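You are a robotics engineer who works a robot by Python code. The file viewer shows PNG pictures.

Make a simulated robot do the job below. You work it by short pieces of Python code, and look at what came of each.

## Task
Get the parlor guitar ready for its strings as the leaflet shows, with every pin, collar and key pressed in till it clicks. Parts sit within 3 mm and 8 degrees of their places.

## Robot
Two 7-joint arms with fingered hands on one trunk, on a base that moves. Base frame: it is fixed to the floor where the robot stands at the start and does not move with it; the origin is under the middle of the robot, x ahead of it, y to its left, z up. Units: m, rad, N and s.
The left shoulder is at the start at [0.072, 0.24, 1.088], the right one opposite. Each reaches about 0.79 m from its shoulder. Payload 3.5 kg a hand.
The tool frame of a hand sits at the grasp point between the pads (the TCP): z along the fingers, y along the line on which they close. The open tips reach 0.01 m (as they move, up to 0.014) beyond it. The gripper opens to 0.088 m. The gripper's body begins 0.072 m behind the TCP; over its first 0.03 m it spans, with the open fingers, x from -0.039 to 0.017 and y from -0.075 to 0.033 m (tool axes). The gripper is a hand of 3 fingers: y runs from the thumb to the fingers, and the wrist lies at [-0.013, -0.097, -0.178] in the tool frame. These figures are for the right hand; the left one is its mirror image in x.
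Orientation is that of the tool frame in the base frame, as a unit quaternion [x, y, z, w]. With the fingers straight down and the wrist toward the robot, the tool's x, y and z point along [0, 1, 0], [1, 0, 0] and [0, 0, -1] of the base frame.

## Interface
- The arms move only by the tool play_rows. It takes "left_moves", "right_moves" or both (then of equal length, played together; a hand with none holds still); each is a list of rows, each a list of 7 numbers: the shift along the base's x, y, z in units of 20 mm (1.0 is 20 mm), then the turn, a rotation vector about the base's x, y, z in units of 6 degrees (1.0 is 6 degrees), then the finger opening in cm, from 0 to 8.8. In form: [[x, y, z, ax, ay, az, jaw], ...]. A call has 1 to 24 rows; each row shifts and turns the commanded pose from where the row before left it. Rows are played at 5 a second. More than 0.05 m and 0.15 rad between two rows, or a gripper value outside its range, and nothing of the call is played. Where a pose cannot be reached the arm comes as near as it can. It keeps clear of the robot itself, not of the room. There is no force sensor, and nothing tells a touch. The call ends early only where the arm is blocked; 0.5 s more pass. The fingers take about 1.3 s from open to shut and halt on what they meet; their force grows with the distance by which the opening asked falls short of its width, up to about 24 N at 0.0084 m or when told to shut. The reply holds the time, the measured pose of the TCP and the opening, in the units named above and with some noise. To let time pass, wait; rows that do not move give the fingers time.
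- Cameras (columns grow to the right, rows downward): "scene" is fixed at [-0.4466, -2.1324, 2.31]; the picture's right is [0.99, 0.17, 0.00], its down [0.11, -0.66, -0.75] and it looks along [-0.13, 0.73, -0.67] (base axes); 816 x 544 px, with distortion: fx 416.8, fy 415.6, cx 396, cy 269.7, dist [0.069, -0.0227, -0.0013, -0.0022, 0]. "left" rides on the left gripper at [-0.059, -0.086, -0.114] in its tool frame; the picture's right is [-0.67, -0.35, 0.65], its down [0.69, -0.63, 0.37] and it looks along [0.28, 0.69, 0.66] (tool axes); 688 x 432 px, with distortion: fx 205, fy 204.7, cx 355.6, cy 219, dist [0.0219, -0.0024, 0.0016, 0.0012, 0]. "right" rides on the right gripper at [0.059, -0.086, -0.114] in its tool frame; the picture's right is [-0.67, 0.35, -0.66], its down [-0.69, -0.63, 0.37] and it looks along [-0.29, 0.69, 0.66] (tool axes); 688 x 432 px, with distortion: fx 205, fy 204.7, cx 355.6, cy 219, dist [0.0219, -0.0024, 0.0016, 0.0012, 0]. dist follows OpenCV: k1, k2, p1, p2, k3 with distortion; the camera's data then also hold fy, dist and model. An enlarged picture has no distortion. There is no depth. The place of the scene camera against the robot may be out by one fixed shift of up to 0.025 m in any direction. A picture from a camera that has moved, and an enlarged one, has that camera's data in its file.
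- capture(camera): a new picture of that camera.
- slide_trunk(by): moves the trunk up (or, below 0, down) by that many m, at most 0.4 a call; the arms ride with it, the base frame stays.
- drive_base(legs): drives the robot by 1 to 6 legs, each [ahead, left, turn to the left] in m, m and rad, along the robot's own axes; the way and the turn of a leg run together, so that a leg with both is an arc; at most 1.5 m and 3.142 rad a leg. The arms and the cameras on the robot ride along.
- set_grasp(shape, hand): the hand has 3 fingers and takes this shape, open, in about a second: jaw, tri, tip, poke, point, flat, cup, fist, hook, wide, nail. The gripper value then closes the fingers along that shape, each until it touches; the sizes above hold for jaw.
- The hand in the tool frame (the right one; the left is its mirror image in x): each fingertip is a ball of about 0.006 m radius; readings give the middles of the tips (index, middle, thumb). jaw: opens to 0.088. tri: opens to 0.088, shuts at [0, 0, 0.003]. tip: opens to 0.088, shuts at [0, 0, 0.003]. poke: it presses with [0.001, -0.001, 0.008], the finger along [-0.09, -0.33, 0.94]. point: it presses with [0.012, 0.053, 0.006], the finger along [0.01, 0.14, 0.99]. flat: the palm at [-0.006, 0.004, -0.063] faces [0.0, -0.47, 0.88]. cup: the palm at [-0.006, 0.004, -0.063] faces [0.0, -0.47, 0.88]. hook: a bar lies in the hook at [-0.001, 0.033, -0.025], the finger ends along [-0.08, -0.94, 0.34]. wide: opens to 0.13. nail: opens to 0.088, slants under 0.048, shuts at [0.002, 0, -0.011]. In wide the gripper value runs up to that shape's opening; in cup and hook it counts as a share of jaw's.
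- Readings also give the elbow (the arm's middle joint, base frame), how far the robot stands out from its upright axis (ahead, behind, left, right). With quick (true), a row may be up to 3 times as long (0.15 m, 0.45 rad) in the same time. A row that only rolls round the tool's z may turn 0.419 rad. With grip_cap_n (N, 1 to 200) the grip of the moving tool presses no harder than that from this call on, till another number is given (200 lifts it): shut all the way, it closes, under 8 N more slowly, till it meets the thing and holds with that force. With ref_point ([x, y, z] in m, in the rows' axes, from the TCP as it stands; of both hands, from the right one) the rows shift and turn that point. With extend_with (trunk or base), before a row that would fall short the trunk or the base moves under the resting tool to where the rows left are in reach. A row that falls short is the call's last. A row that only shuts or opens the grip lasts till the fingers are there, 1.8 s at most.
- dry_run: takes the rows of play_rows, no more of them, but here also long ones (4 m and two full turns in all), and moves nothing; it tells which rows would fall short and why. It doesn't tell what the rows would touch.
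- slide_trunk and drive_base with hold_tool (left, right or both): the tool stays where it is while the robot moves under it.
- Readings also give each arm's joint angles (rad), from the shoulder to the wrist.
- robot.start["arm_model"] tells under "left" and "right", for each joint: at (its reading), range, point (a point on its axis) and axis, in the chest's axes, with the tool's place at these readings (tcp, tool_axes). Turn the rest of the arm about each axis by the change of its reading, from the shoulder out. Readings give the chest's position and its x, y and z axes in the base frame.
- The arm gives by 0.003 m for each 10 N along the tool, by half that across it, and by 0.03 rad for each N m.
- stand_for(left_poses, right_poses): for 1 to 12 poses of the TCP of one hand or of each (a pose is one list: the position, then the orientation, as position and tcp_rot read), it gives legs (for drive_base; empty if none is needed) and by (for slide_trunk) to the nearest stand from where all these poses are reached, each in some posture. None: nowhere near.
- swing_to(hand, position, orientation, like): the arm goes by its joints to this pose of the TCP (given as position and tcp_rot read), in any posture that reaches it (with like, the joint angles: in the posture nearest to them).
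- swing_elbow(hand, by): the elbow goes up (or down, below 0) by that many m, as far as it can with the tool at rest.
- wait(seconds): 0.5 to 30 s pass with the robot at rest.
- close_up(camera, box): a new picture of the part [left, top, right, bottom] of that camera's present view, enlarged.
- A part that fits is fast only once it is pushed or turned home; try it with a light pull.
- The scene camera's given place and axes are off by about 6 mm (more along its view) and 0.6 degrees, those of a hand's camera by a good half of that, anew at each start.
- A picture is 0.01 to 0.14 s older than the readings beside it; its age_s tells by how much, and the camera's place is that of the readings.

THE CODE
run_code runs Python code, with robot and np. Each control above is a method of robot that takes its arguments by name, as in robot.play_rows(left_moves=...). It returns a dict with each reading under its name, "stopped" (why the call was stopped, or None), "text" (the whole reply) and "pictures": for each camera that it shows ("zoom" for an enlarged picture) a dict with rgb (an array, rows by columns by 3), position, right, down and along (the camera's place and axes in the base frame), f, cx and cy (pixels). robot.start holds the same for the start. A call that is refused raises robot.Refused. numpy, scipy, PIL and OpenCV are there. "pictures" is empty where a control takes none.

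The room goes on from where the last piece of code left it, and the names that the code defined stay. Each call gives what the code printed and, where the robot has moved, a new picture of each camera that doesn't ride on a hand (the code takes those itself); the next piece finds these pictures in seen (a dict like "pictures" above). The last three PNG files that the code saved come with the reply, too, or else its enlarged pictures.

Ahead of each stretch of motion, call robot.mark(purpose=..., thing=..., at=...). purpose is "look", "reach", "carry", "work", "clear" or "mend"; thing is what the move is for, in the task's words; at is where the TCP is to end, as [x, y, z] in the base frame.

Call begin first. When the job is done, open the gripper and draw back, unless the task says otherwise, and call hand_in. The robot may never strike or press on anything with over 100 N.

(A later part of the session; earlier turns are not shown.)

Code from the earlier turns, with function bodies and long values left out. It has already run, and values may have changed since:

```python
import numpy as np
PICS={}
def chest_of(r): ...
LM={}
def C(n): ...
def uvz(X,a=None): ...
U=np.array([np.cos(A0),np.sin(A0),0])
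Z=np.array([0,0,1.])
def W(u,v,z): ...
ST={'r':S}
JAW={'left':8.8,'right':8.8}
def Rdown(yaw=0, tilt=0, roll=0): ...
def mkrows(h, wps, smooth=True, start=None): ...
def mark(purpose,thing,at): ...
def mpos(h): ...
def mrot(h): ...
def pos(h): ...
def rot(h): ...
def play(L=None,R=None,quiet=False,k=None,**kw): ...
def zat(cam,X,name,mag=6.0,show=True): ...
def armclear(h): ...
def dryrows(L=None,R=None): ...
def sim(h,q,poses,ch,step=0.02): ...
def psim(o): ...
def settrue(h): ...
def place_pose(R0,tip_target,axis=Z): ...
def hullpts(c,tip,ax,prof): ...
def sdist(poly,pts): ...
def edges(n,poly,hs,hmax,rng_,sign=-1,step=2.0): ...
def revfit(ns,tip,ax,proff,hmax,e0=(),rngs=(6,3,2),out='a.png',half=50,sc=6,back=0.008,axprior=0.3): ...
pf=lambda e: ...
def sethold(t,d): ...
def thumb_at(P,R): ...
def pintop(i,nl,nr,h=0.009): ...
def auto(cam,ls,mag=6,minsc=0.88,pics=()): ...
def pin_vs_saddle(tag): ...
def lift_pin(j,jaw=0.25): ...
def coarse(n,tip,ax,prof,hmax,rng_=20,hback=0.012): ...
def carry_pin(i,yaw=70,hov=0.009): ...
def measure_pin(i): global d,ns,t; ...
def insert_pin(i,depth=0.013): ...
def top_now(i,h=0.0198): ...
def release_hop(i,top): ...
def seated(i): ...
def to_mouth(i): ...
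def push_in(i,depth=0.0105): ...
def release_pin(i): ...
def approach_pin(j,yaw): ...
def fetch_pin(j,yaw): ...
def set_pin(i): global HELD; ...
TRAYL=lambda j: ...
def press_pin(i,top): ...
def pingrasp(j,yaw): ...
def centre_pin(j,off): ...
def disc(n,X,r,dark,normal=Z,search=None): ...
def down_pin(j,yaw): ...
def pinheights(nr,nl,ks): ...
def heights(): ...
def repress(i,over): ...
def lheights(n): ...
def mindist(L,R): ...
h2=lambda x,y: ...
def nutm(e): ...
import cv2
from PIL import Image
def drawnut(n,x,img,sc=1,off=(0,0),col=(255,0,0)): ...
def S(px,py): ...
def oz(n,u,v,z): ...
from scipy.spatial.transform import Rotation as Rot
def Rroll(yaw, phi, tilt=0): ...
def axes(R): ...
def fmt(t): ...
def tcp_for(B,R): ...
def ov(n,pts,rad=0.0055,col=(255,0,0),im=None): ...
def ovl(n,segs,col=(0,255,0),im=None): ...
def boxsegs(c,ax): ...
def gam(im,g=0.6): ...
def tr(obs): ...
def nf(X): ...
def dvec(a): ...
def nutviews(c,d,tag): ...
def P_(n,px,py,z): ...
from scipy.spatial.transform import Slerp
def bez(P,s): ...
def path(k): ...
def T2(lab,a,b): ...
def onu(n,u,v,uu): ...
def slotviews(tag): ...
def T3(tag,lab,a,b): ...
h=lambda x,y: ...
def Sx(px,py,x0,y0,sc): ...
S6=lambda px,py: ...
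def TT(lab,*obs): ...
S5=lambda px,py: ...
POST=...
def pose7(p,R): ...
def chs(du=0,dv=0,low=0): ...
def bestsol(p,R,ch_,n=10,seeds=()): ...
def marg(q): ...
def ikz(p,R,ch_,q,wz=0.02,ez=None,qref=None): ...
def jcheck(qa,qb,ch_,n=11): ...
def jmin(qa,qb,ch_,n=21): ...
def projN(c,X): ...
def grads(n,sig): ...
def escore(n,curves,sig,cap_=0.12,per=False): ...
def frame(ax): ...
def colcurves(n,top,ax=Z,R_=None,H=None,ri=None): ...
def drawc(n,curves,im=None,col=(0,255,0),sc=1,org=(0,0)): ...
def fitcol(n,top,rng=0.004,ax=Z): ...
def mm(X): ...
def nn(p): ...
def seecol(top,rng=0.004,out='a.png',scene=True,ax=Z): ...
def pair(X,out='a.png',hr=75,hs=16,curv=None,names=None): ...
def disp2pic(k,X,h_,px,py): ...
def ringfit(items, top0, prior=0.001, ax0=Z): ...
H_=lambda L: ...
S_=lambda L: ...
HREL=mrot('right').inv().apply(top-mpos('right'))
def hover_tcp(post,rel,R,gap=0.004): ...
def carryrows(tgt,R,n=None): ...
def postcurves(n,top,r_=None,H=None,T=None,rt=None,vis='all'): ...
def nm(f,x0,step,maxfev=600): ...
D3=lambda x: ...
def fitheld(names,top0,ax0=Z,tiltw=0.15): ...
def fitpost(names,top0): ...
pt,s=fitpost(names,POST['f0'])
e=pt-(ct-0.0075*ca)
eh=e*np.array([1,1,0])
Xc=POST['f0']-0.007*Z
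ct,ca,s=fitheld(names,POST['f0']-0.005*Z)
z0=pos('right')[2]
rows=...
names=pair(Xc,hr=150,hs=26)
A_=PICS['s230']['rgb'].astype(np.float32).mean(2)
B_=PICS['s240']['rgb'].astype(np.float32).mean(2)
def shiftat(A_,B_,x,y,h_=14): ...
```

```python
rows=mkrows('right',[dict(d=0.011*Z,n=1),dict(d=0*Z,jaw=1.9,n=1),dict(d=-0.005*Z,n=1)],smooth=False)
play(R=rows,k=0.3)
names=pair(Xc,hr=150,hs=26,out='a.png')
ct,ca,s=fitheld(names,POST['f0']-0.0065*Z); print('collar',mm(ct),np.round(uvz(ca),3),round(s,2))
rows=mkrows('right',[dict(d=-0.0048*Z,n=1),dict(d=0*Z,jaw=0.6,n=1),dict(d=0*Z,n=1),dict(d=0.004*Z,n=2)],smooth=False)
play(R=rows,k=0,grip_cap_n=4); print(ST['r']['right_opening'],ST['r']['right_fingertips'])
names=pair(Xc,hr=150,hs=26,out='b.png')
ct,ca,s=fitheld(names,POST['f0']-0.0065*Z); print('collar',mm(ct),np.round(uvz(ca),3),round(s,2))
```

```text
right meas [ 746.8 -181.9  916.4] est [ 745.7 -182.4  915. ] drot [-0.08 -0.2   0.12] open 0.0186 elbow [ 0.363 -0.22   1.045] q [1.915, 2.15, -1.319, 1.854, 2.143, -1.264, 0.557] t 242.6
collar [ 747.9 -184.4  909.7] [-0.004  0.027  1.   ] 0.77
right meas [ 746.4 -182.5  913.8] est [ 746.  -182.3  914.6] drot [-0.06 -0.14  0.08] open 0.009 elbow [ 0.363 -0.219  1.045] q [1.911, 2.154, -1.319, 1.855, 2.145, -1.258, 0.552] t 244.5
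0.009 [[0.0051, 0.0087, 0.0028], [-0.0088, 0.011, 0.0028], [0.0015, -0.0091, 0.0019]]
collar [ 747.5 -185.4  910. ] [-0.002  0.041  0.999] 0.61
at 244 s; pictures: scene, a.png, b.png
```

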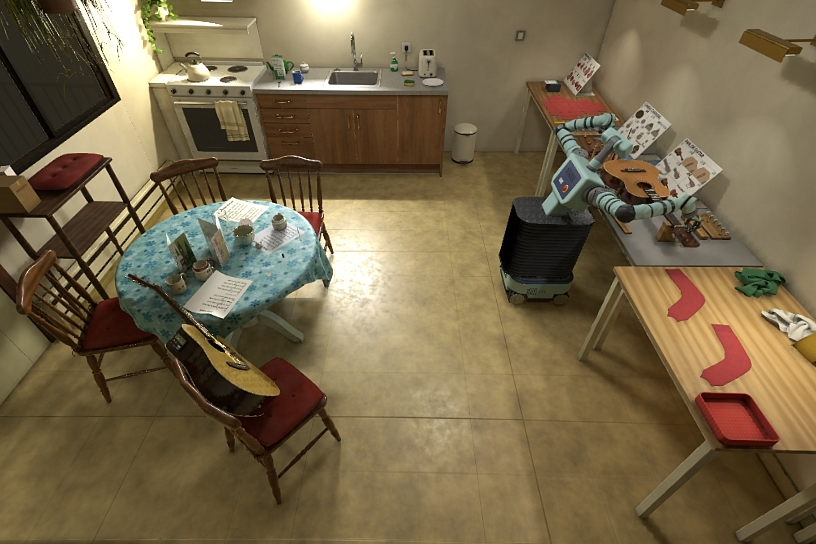

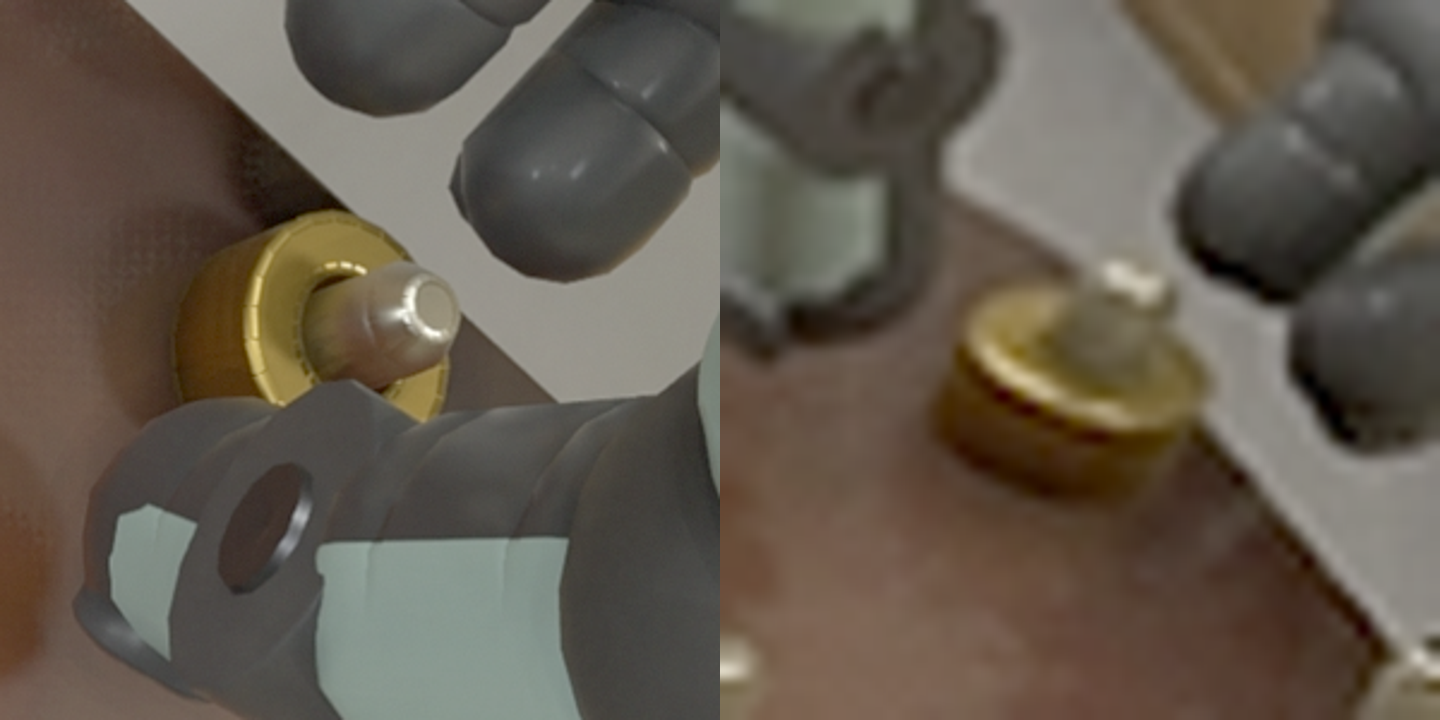

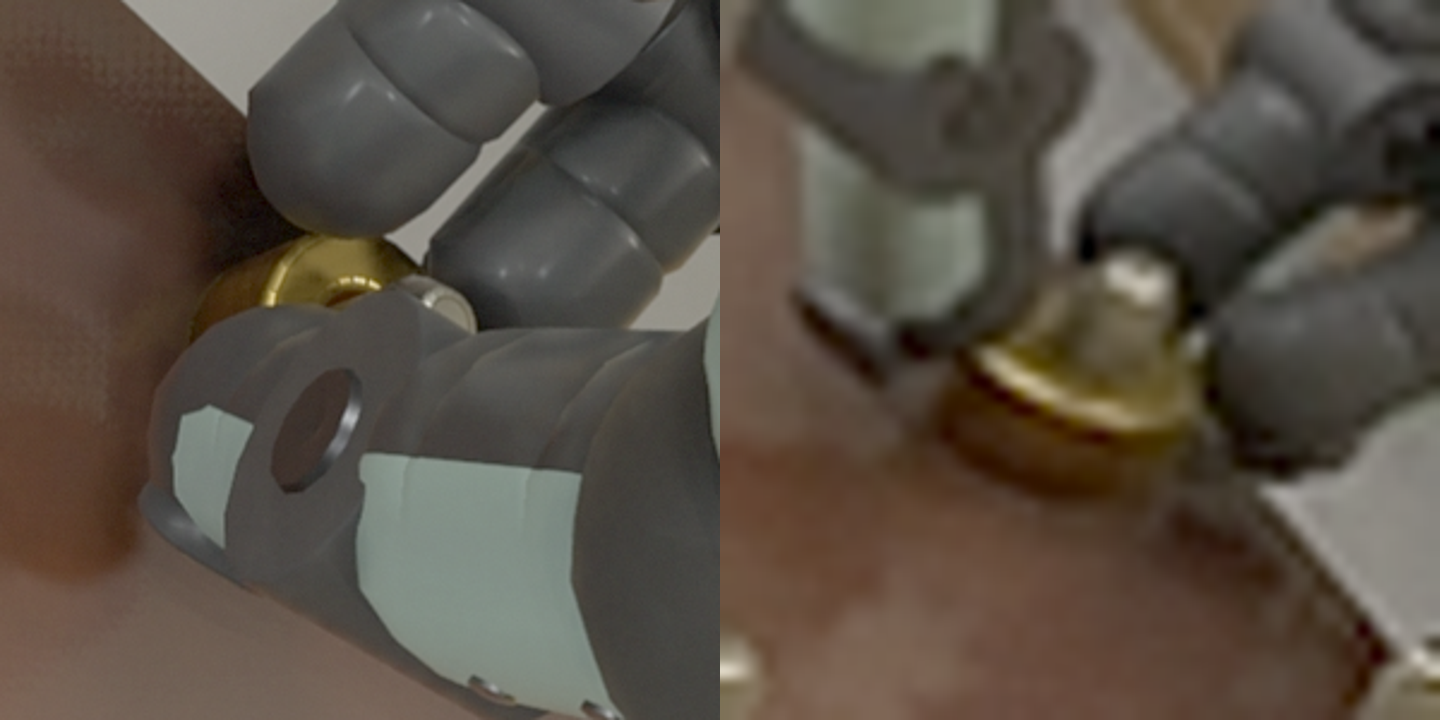

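```python
z0=pos('right')[2]
rows=mkrows('right',[dict(d=0*Z,jaw=1.7,n=1),dict(d=(0.9083-z0)*Z,n=2),dict(d=0*Z,jaw=0.6,n=1),dict(d=0*Z,n=1)],smooth=False)
play(R=rows,k=0,grip_cap_n=5); print(ST['r']['right_opening'],ST['r']['right_fingertips'])
names=pair(Xc,hr=150,hs=26,out='a.png')
rows=mkrows('right',[dict(d=0.0045*Z,n=2)],smooth=False)
play(R=rows,k=0); print(ST['r']['right_opening'],ST['r']['right_fingertips'])
names=pair(Xc,hr=150,hs=26,out='b.png')
```

```text
right meas [ 746.2 -181.2  910.6] est [ 746.  -182.3  908.3] drot [ 0.02 -0.22  0.08] open 0.0185 elbow [ 0.36  -0.22   1.044] q [1.902, 2.154, -1.33, 1.862, 2.133, -1.234, 0.546] t 246.6
0.0185 [[0.0045, 0.0131, 0.0037], [-0.0092, 0.0112, 0.0018], [-0.0001, -0.0101, 0.0007]]
right meas [ 745.8 -182.3  911.9] est [ 746.  -182.3  912.8] drot [ 0.02 -0.22  0.08] open 0.0159 elbow [ 0.36  -0.22   1.044] q [1.904, 2.155, -1.323, 1.861, 2.138, -1.244, 0.55] t 247.5
0.0159 [[0.005, 0.0097, 0.002], [-0.0092, 0.0112, 0.0018], [-0.0004, -0.0101, 0.0]]
at 247 s; pictures: scene, a.png, b.png
```

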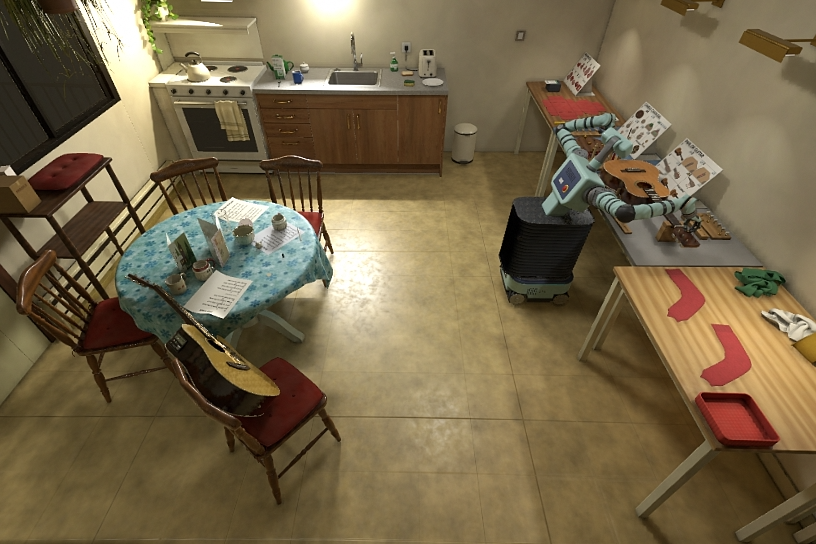

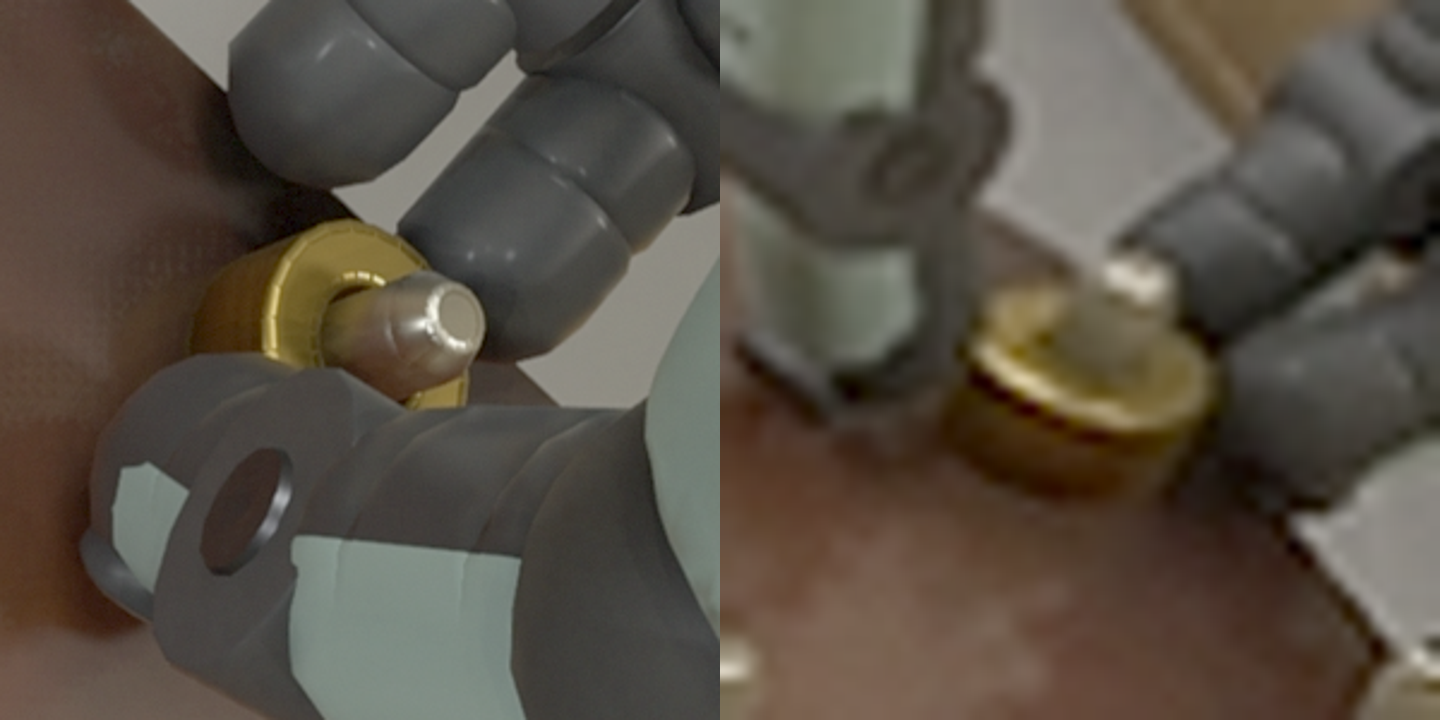

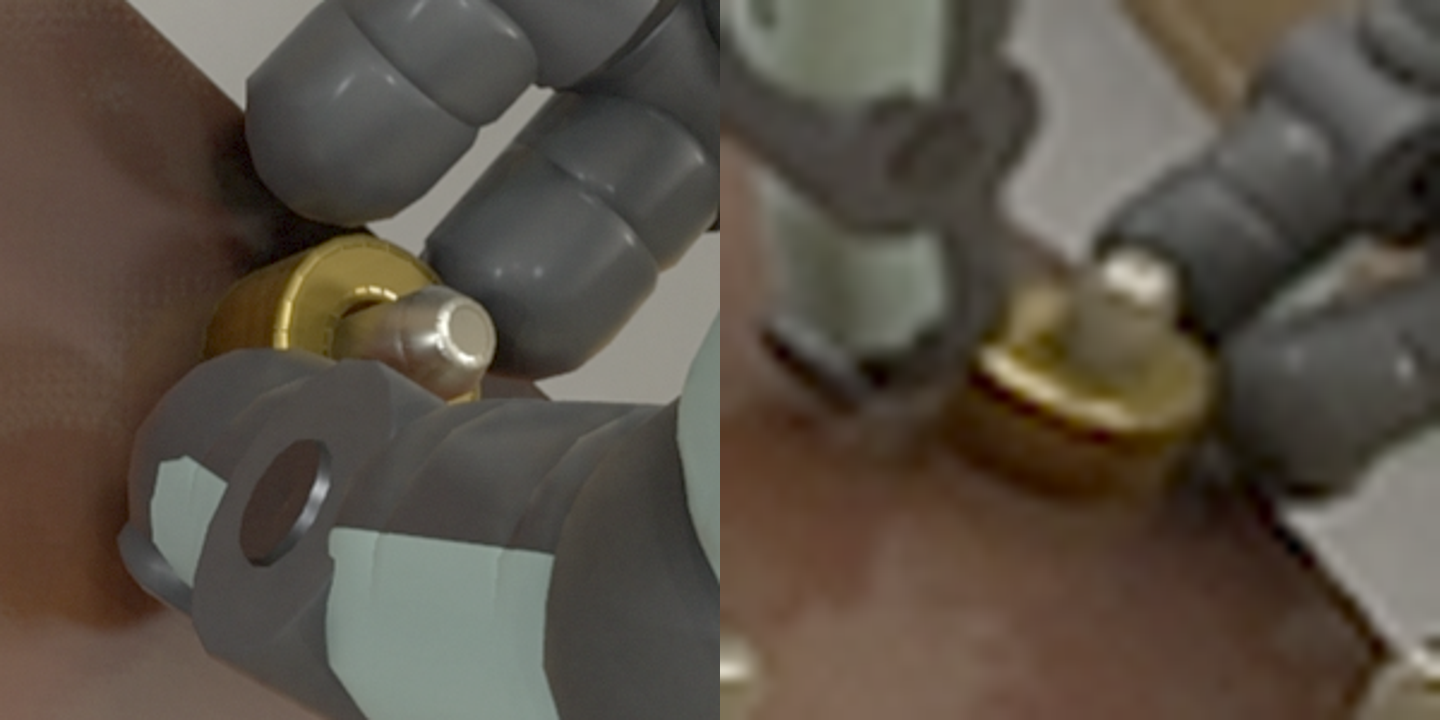

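```python
z0=pos('right')[2]
rows=mkrows('right',[dict(d=(0.9090-z0)*Z,jaw=1.7,n=1),dict(d=0*Z,jaw=0.5,n=1),dict(d=0*Z,n=1)],smooth=False)
play(R=rows,k=0,grip_cap_n=10); print(ST['r']['right_opening'],ST['r']['right_fingertips'])
names=pair(Xc,hr=150,hs=26,out='a.png')
rows=mkrows('right',[dict(d=0.0045*Z,n=2)],smooth=False)
play(R=rows,k=0); print(ST['r']['right_opening'],ST['r']['right_fingertips'])
names=pair(Xc,hr=150,hs=26,out='b.png')
```

```text
right meas [ 745.3 -181.9  910.3] est [ 746.  -182.3  909. ] drot [ 0.02 -0.22  0.08] open 0.0119 elbow [ 0.36  -0.22   1.044] q [1.901, 2.155, -1.326, 1.862, 2.135, -1.236, 0.546] t 248.6
0.0119 [[0.0049, 0.0075, 0.0014], [-0.0099, 0.011, 0.0035], [-0.0009, -0.0077, 0.0006]]
right meas [ 745.  -181.3  912.7] est [ 746.  -182.3  913.5] drot [-0.06 -0.14  0.08] open 0.0088 elbow [ 0.36  -0.217  1.044] q [1.901, 2.154, -1.319, 1.861, 2.14, -1.244, 0.55] t 249.5
0.0088 [[0.0052, 0.0062, 0.0017], [-0.0092, 0.0111, 0.0045], [0.0011, -0.0079, 0.002]]
at 249 s; pictures: scene, a.png, b.png
```

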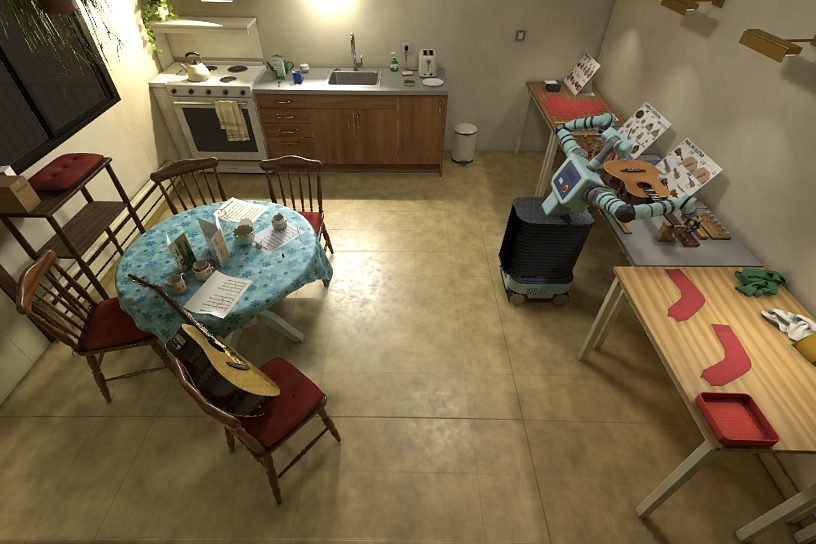

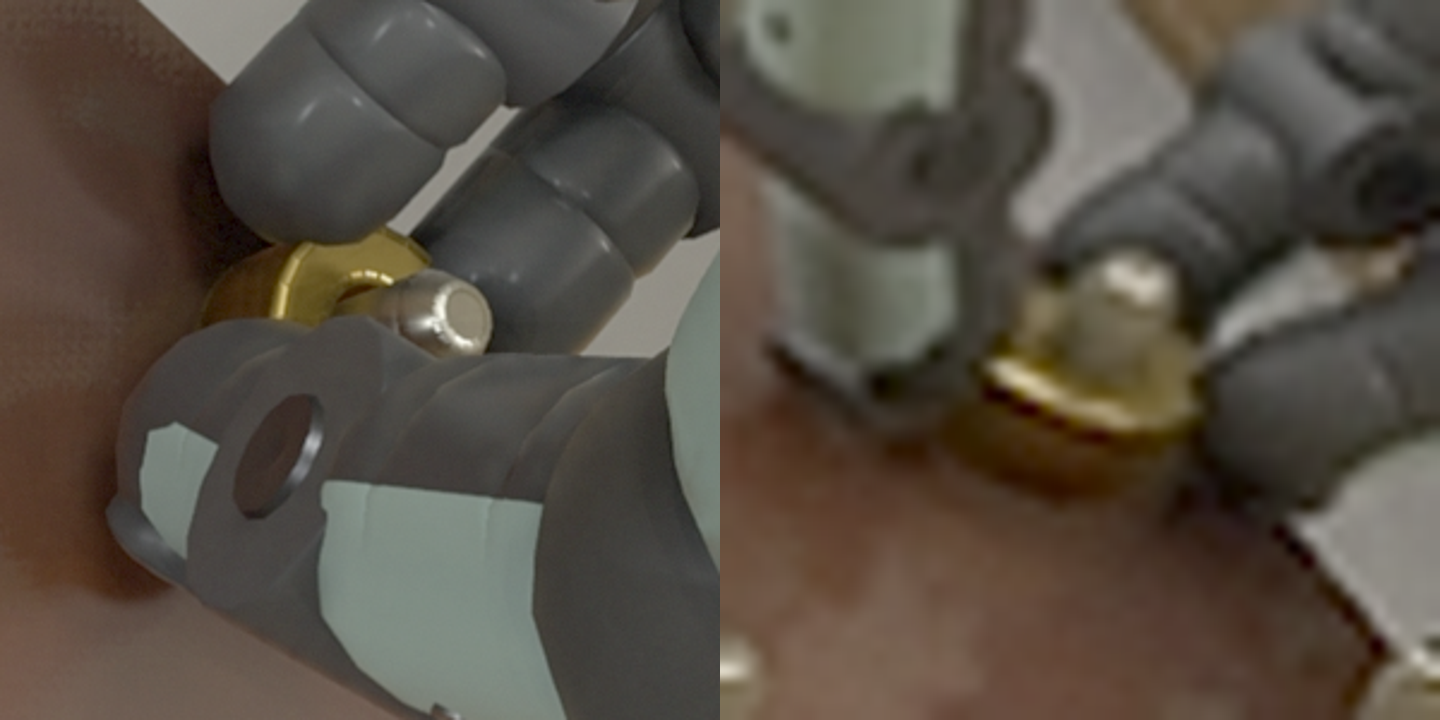

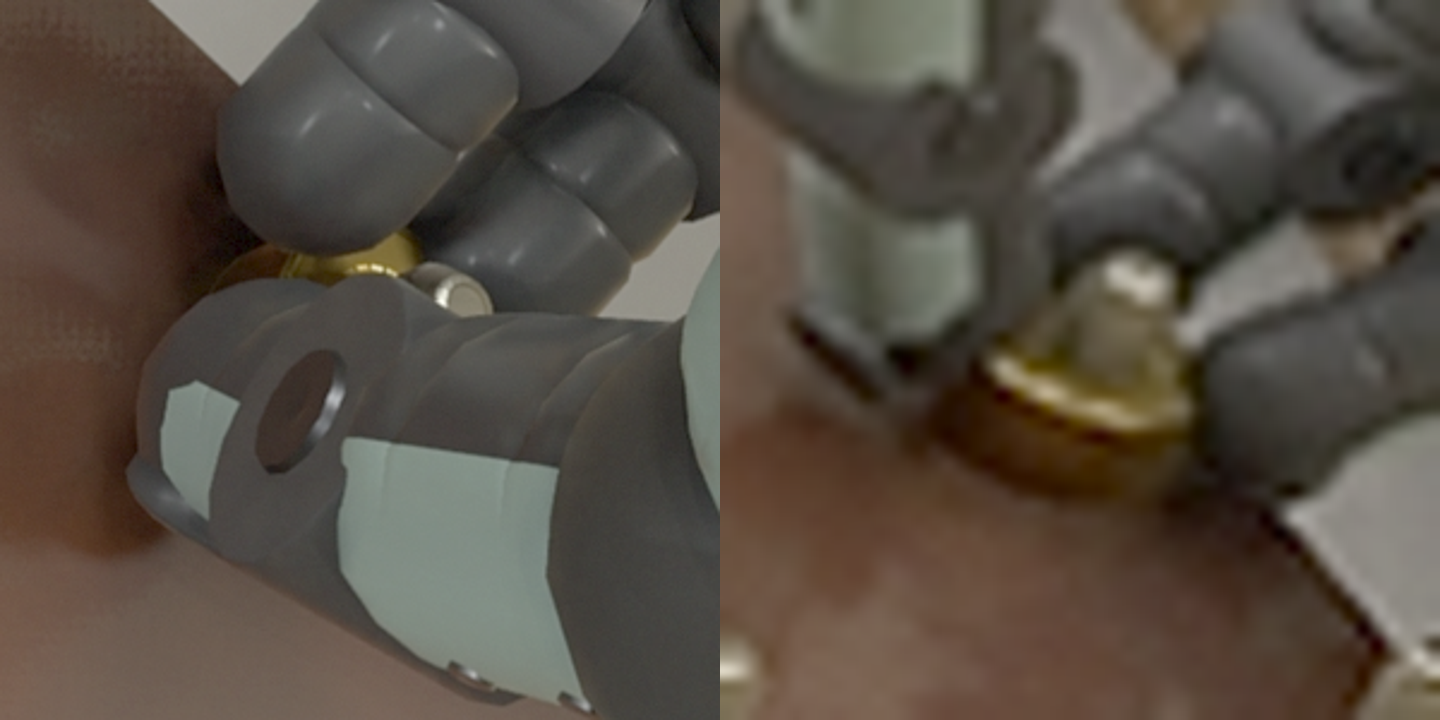

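```python
def reachrows(tgt,R,jaw,n=14,up=0.07,open1=None):
    p0=pos('right'); ctrl=[p0,p0+0.04*Z,p0+up*Z+0.35*(tgt-p0)*np.array([1,1,0]),tgt+0.085*Z-0.012*U,tgt]
    ss=np.linspace(0,1,n+1)[1:]; ss=ss*ss*(3-2*ss)*0.6+ss*0.4
    sl_=Slerp([0,1],Rot.concatenate([rot('right'),R]))
    P=[(bez(ctrl,s),sl_(min(1,max(0,(s-0.1)/0.75)))) for s in ss]
    wp=([dict(d=0*Z,jaw=open1,n=1)] if open1 else [])+[dict(p=p,R=R_,n=1,jaw=jaw) for p,R_ in P]
    return mkrows('right',wp,smooth=False),P
def vet(rows,P,step=3):
    q0=np.array(ST['r']['right_joint angles']); ch=chest_of(ST['r'])
    psim(sim('right',q0,P[1::step]+[P[-1]],ch)); a=np.array(rows)
    print('max step',np.linalg.norm(a[:,:3],axis=1).max()*20,np.linalg.norm(a[:,3:6],axis=1).max()*6); return dryrows(None,rows)
GJ=np.array([-0.0015,0.0013,0])
def colhover(k,yaw,G=None,z=0.8135):
    G=GJ if G is None else G
    R=Rdown(yaw); t=LM['col%d'%k]-R.apply(G); t[2]=z; return t,R
tgt,R=colhover(2,38)
rows,P=reachrows(tgt,R,2.1,open1=1.8)
if vet(rows,P):
    mark('reach','collar',tgt-0.009*Z)
    play(R=rows); print(armclear('right'))
    X,n=seecol(LM['col2'])
```

```text
err   0.0 clr   44 thumb/head     margin 0.45 minq6 1.31 q [ 1.91  2.11 -1.28  1.82  2.15 -1.31  0.59] elbow [ 0.37 -0.22  1.05]
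  err   0.0 clr   49 thumb/head     margin 0.50 minq6 1.33 q [ 1.95  1.92 -1.23  1.7   2.23 -1.4   0.5 ] elbow [ 0.43 -0.22  1.04]
  err   0.0 clr   65 thumb/head     margin 0.64 minq6 1.37 q [ 1.96  1.53 -1.23  1.46  2.19 -1.37  0.37] elbow [ 0.54 -0.18  1.03]
  err   0.0 clr   50 upper/head     margin 0.67 minq6 1.30 q [ 1.91  1.13 -1.21  1.06  2.19 -1.3   0.05] elbow [ 0.63 -0.1   1.  ]
  err   0.0 clr   25 fore/neck      margin 0.69 minq6 1.21 q [ 1.85  1.   -1.21  0.92  2.14 -1.21 -0.04] elbow [ 0.65 -0.07  0.97]
  err   0.0 clr   25 fore/neck      margin 0.72 minq6 1.21 q [ 1.85  1.   -1.21  0.92  2.14 -1.21 -0.04] elbow [ 0.65 -0.07  0.97]
max step 50.36575642994967 4.682563969372928
every row is in reach
Traceback (most recent call last):
  File "code188", line 20, in <module>
    play(R=rows); print(armclear('right'))
    ~~~~^^^^^^^^
  File "code25", line 16, in play
    r=_play(L,R,quiet=True,**kw)
  File "code17", line 44, in play
    r=robot.play_rows(**a,**kw); ST['r']=r
Refused: row 9 steps farther than a row can; nothing moved
at 249 s; pictures: scene
```

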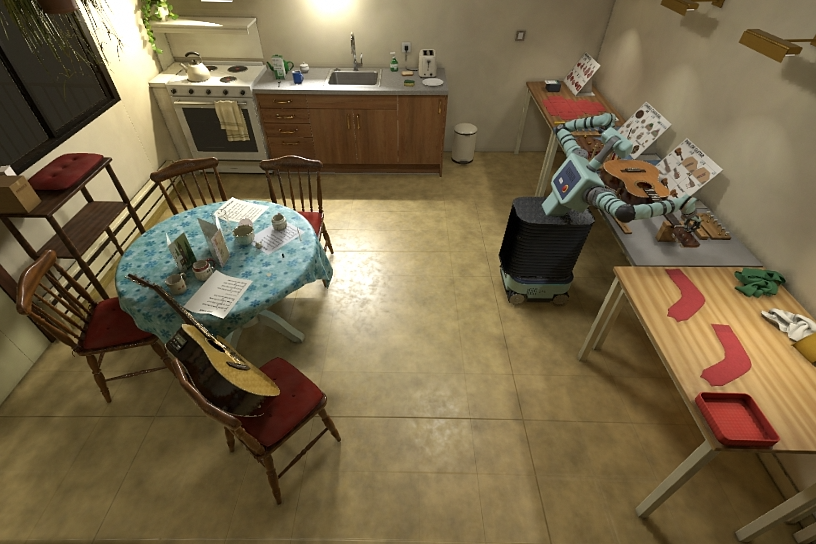

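```python
print(mm(pos('right')),JAW)
rows,P=reachrows(tgt,R,2.1,n=17,open1=1.8)
if vet(rows,P,6):
    play(R=rows); print(armclear('right'))
    X,n=seecol(LM['col2'])
    zat('scene',W(0.72,-0.02,0.93),'s250',mag=6)
```

```text
[ 746.  -182.3  913.5] {'left': 1.6, 'right': 0.5}
  err   0.0 clr   41 thumb/head     margin 0.44 minq6 1.30 q [ 1.91  2.12 -1.29  1.83  2.15 -1.3   0.58] elbow [ 0.37 -0.22  1.05]
  err   0.0 clr   44 thumb/head     margin 0.50 minq6 1.31 q [ 1.97  1.73 -1.23  1.59  2.22 -1.4   0.45] elbow [ 0.49 -0.2   1.04]
  err   0.0 clr   47 upper/head     margin 0.66 minq6 1.27 q [ 1.9   1.09 -1.22  1.01  2.18 -1.28  0.03] elbow [ 0.64 -0.09  0.99]
  err   0.0 clr   25 fore/neck      margin 0.69 minq6 1.21 q [ 1.85  1.   -1.22  0.92  2.15 -1.21 -0.04] elbow [ 0.65 -0.07  0.97]
max step 41.82955542283973 3.8713824864130384
every row is in reach
right meas [997.7  66.1 812. ] est [995.2  65.5 813.5] drot [ 0.16  0.04 -0.18] open 0.0192 elbow [ 0.646 -0.076  0.975] q [1.852, 1.019, -1.227, 0.958, 2.143, -1.197, -0.026] t 254.3
(np.float64(0.027525258754102874), 'fore/neck')
collar [996.9  64.3 804. ] score 0.53 in tool [-1.  -1.8  8. ]
at 254 s; pictures: scene, a.png, s250.png
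```

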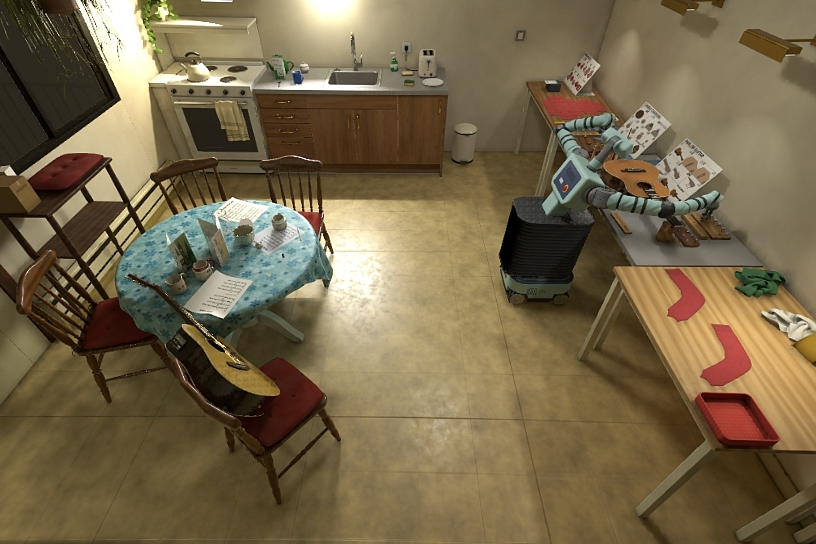

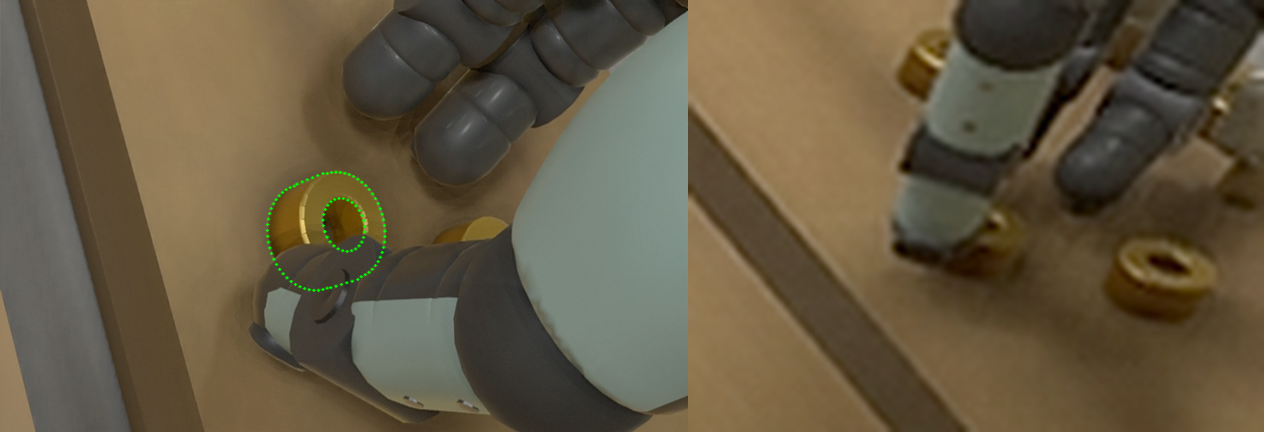

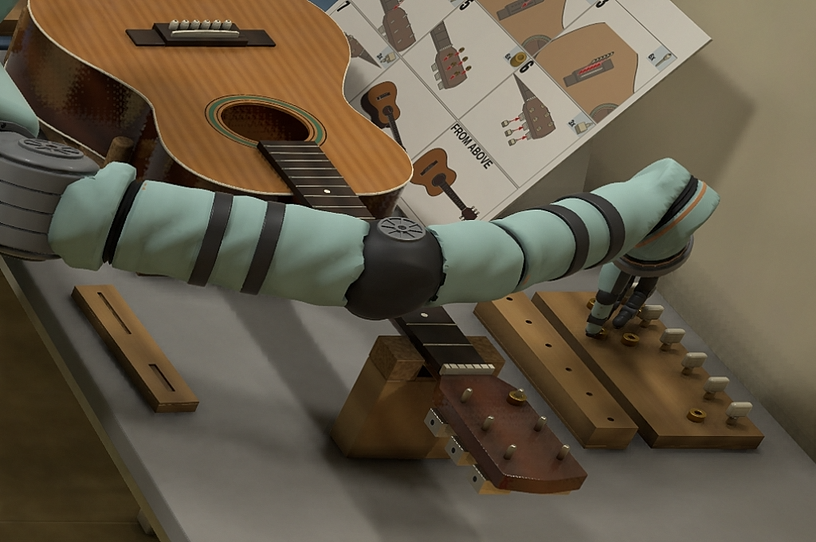

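```python
def relcol(n,X):
    ztrue=0.75*pos('right')[2]+0.25*mpos('right')[2]
    o=np.array(C(n)['position']); zt=mpos('right')[2]-(ztrue-0.8041)
    X2=o+(X-o)*(zt-o[2])/(X[2]-o[2])
    return mrot('right').inv().apply(X2-mpos('right'))
def pickcol(rel,G,zend=0.8039,jaw=0.5,cap_=5,lift=0.017):
    d=mrot('right').apply(np.array([rel[0]-G[0],rel[1]-G[1],0])); d[2]=0
    dz=zend-pos('right')[2]
    rows=mkrows('right',[dict(d=d+0.4*dz*Z,n=1),dict(d=0.6*dz*Z,n=2),dict(d=0*Z,jaw=jaw,n=1),dict(d=0*Z,n=1)],smooth=False)
    play(R=rows,k=0,grip_cap_n=cap_)
    print(ST['r']['right_fingertips'],ST['r']['right_opening'])
def liftcol(post,lift=0.017):
    mark('carry','collar',post)
    rows=mkrows('right',[dict(d=0.005*Z,n=1),dict(d=(lift-0.005)*Z,n=1)],smooth=False)
    play(R=rows)
    print(ST['r']['right_fingertips'],ST['r']['right_opening'])
def seeheld(rel,out='a.png'):
    X0=mpos('right')+mrot('right').apply(rel)
    names=pair(X0-0.003*Z,hr=100,hs=18,out=out)
    ct,ca,s=fitheld(names,X0)
    rel2=mrot('right').inv().apply(ct-mpos('right'))
    print('held',mm(ct),np.round(uvz(ca),3),'tilt',round(np.degrees(np.arccos(ca[2])),1),'score',round(s,2),'tool',np.round(rel2*1000,1))
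    pair(X0-0.003*Z,hr=100,hs=18,curv=lambda k:colcurves(k,ct,ca),names=names,out=out)
    return rel2,mrot('right').inv().apply(ca)
rel=relcol(n,X); print(np.round(rel*1000,1))
pickcol(rel,GJ)
if 0.008<ST['r']['right_opening']<0.0145:
    liftcol(POST['n0'])
HREL2,HAX=seeheld(HREL)
```

```text
[-1.1 -1.6  8.2]
right meas [993.7  63.5 806. ] est [994.4  64.4 803.9] drot [-0.11 -0.03 -0.05] open 0.0097 elbow [ 0.645 -0.082  0.972] q [1.834, 1.033, -1.227, 0.983, 2.135, -1.182, -0.024] t 256.0
[[0.0053, 0.0094, 0.0034], [-0.009, 0.009, 0.0027], [-0.0006, -0.01, 0.0021]] 0.0097
right meas [993.3  63.8 821.5] est [994.4  64.4 820.9] drot [-0.01 -0.09 -0.05] open 0.0073 elbow [ 0.642 -0.082  0.975] q [1.859, 1.038, -1.218, 0.981, 2.145, -1.215, -0.007] t 257.0
[[0.0053, 0.0094, 0.0034], [-0.0103, 0.0089, 0.0034], [0.0004, -0.0101, 0.0032]] 0.0073
held [996.1  64.  820.1] [0.147 0.071 0.986] tilt 9.4 score 0.56 tool [-1.5  2.3  1.4]
at 257 s; pictures: scene, a.png
```

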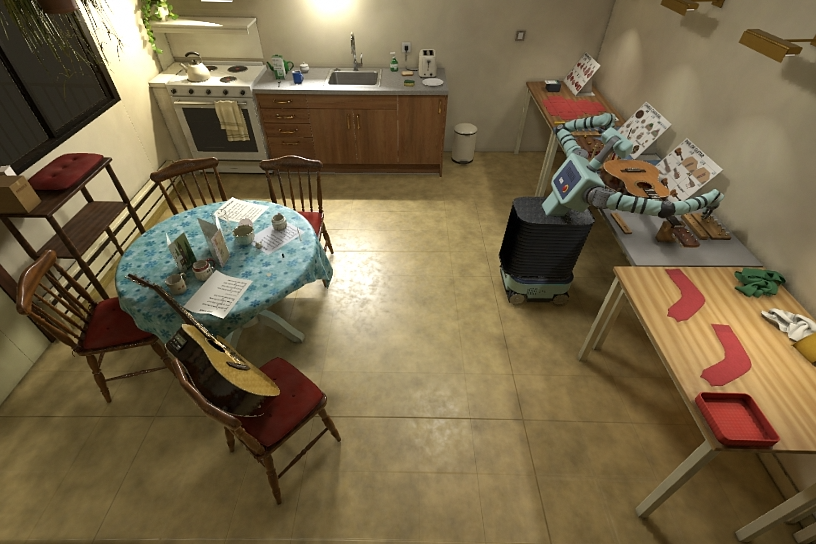

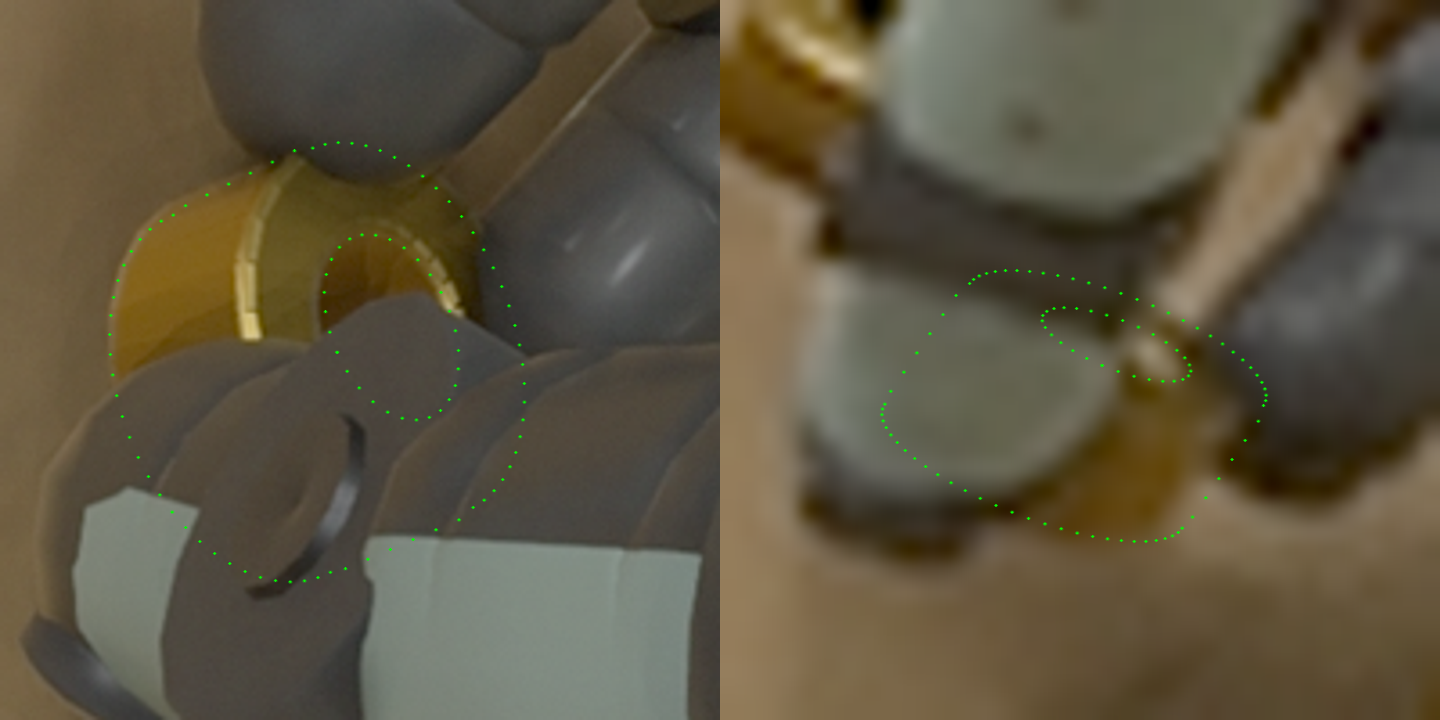

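```python
X0=mpos('right')+mrot('right').apply(HREL2)
def creep(X0,t=1.5):
    a=nn('r'); zat('right',X0,a,show=False)
    c=C(a); box=None
    r=robot.wait(seconds=t); ST['r']=r
    b=nn('r'); zat('right',mpos('right')+mrot('right').apply(HREL2),b,show=False)
    Image.fromarray(np.hstack([gam(PICS[k]['rgb'][116:316,244:444],0.6) for k in (a,b)])).resize((1440,720),Image.BICUBIC).save('a.png')
    print(r['right_opening'],r['right_fingertips'])
creep(X0)
```

```text
0.0089 [[0.0053, 0.0094, 0.0034], [-0.0103, 0.0089, 0.0034], [-0.0001, -0.0102, 0.0025]]
at 259 s; pictures: scene, a.png
```

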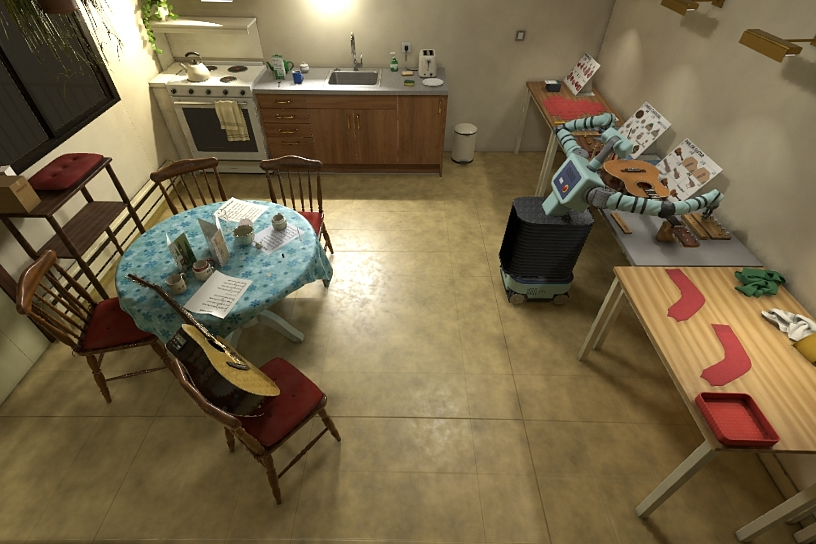

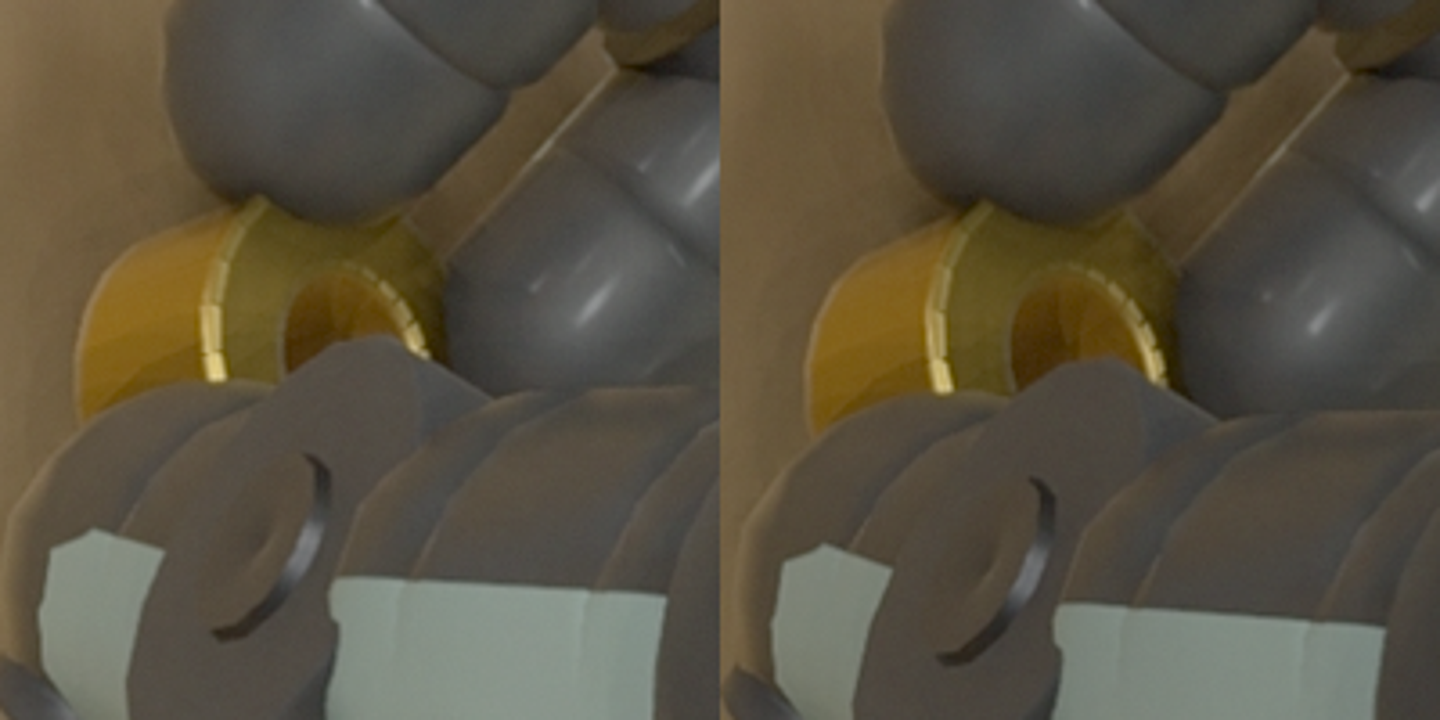

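```python
def carrycol(key,rel,R=None,n=16):
    R=Rdown(0) if R is None else R
    tgt=hover_tcp(POST[key],rel,R)
    rows,P=carryrows(tgt,R,n)
    if not vet(rows,P,7): return False
    play(R=rows); print(ST['r']['right_opening'],armclear('right'))
    return True
def atpost(key,rel,axt,out='a.png'):
    Xc=mpos('right')+mrot('right').apply(rel)-0.010*Z
    names=pair(Xc,hr=150,hs=26,out=out)
    ct,ca,s=fitheld(names,mpos('right')+mrot('right').apply(rel),mrot('right').apply(axt)); print('collar',mm(ct),np.round(uvz(ca),3),round(s,2))
    pt,s=fitpost(names,POST[key]); print('post',mm(pt),round(s,2))
    e=pt-(ct-0.0075*ca); print('post top - collar bottom centre',mm(e))
    pair(Xc,hr=150,hs=26,curv=lambda k:colcurves(k,ct,ca)+postcurves(k,pt),names=names,out=out)
    return e,ct,ca
if carrycol('n0',HREL2):
    e,ct,ca=atpost('n0',HREL2,np.array([0,0,-1.])*0.5+HAX*0.5)
```

```text
err   0.2 clr   39 fore/neck      margin 0.73 minq6 1.22 q [ 1.9   1.08 -1.24  1.03  2.13 -1.23  0.09] elbow [ 0.64 -0.09  0.99]
  err   0.0 clr   47 upper/head     margin 0.60 minq6 1.23 q [ 1.97  1.92 -1.22  1.76  2.26 -1.41  0.48] elbow [ 0.43 -0.22  1.05]
  err   0.0 clr   47 thumb/head     margin 0.27 minq6 1.31 q [ 1.93  2.3  -1.29  1.96  2.22 -1.31  0.54] elbow [ 0.32 -0.21  1.05]
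  err   0.0 clr   47 thumb/head     margin 0.27 minq6 1.31 q [ 1.93  2.3  -1.29  1.96  2.22 -1.31  0.54] elbow [ 0.32 -0.21  1.05]
max step 49.25211598614402 3.06525464727519
every row is in reach
right meas [ 697.7 -184.2  929.2] est [ 698.7 -183.7  929.6] drot [ 0.15 -0.17  0.01] open 0.0102 elbow [ 0.321 -0.215  1.04 ] q [1.993, 2.3, -1.33, 1.962, 2.217, -1.34, 0.552] t 262.1
0.0102 (np.float64(0.05133554732303994), 'thumb/head')
collar [ 699.2 -186.2  928.2] [ 0.165 -0.43   0.884] 0.67
post [ 702.2 -185.1  917.1] 1.33
post top - collar bottom centre [ 4.2 -2.2 -4.5]
at 262 s; pictures: scene, a.png
```

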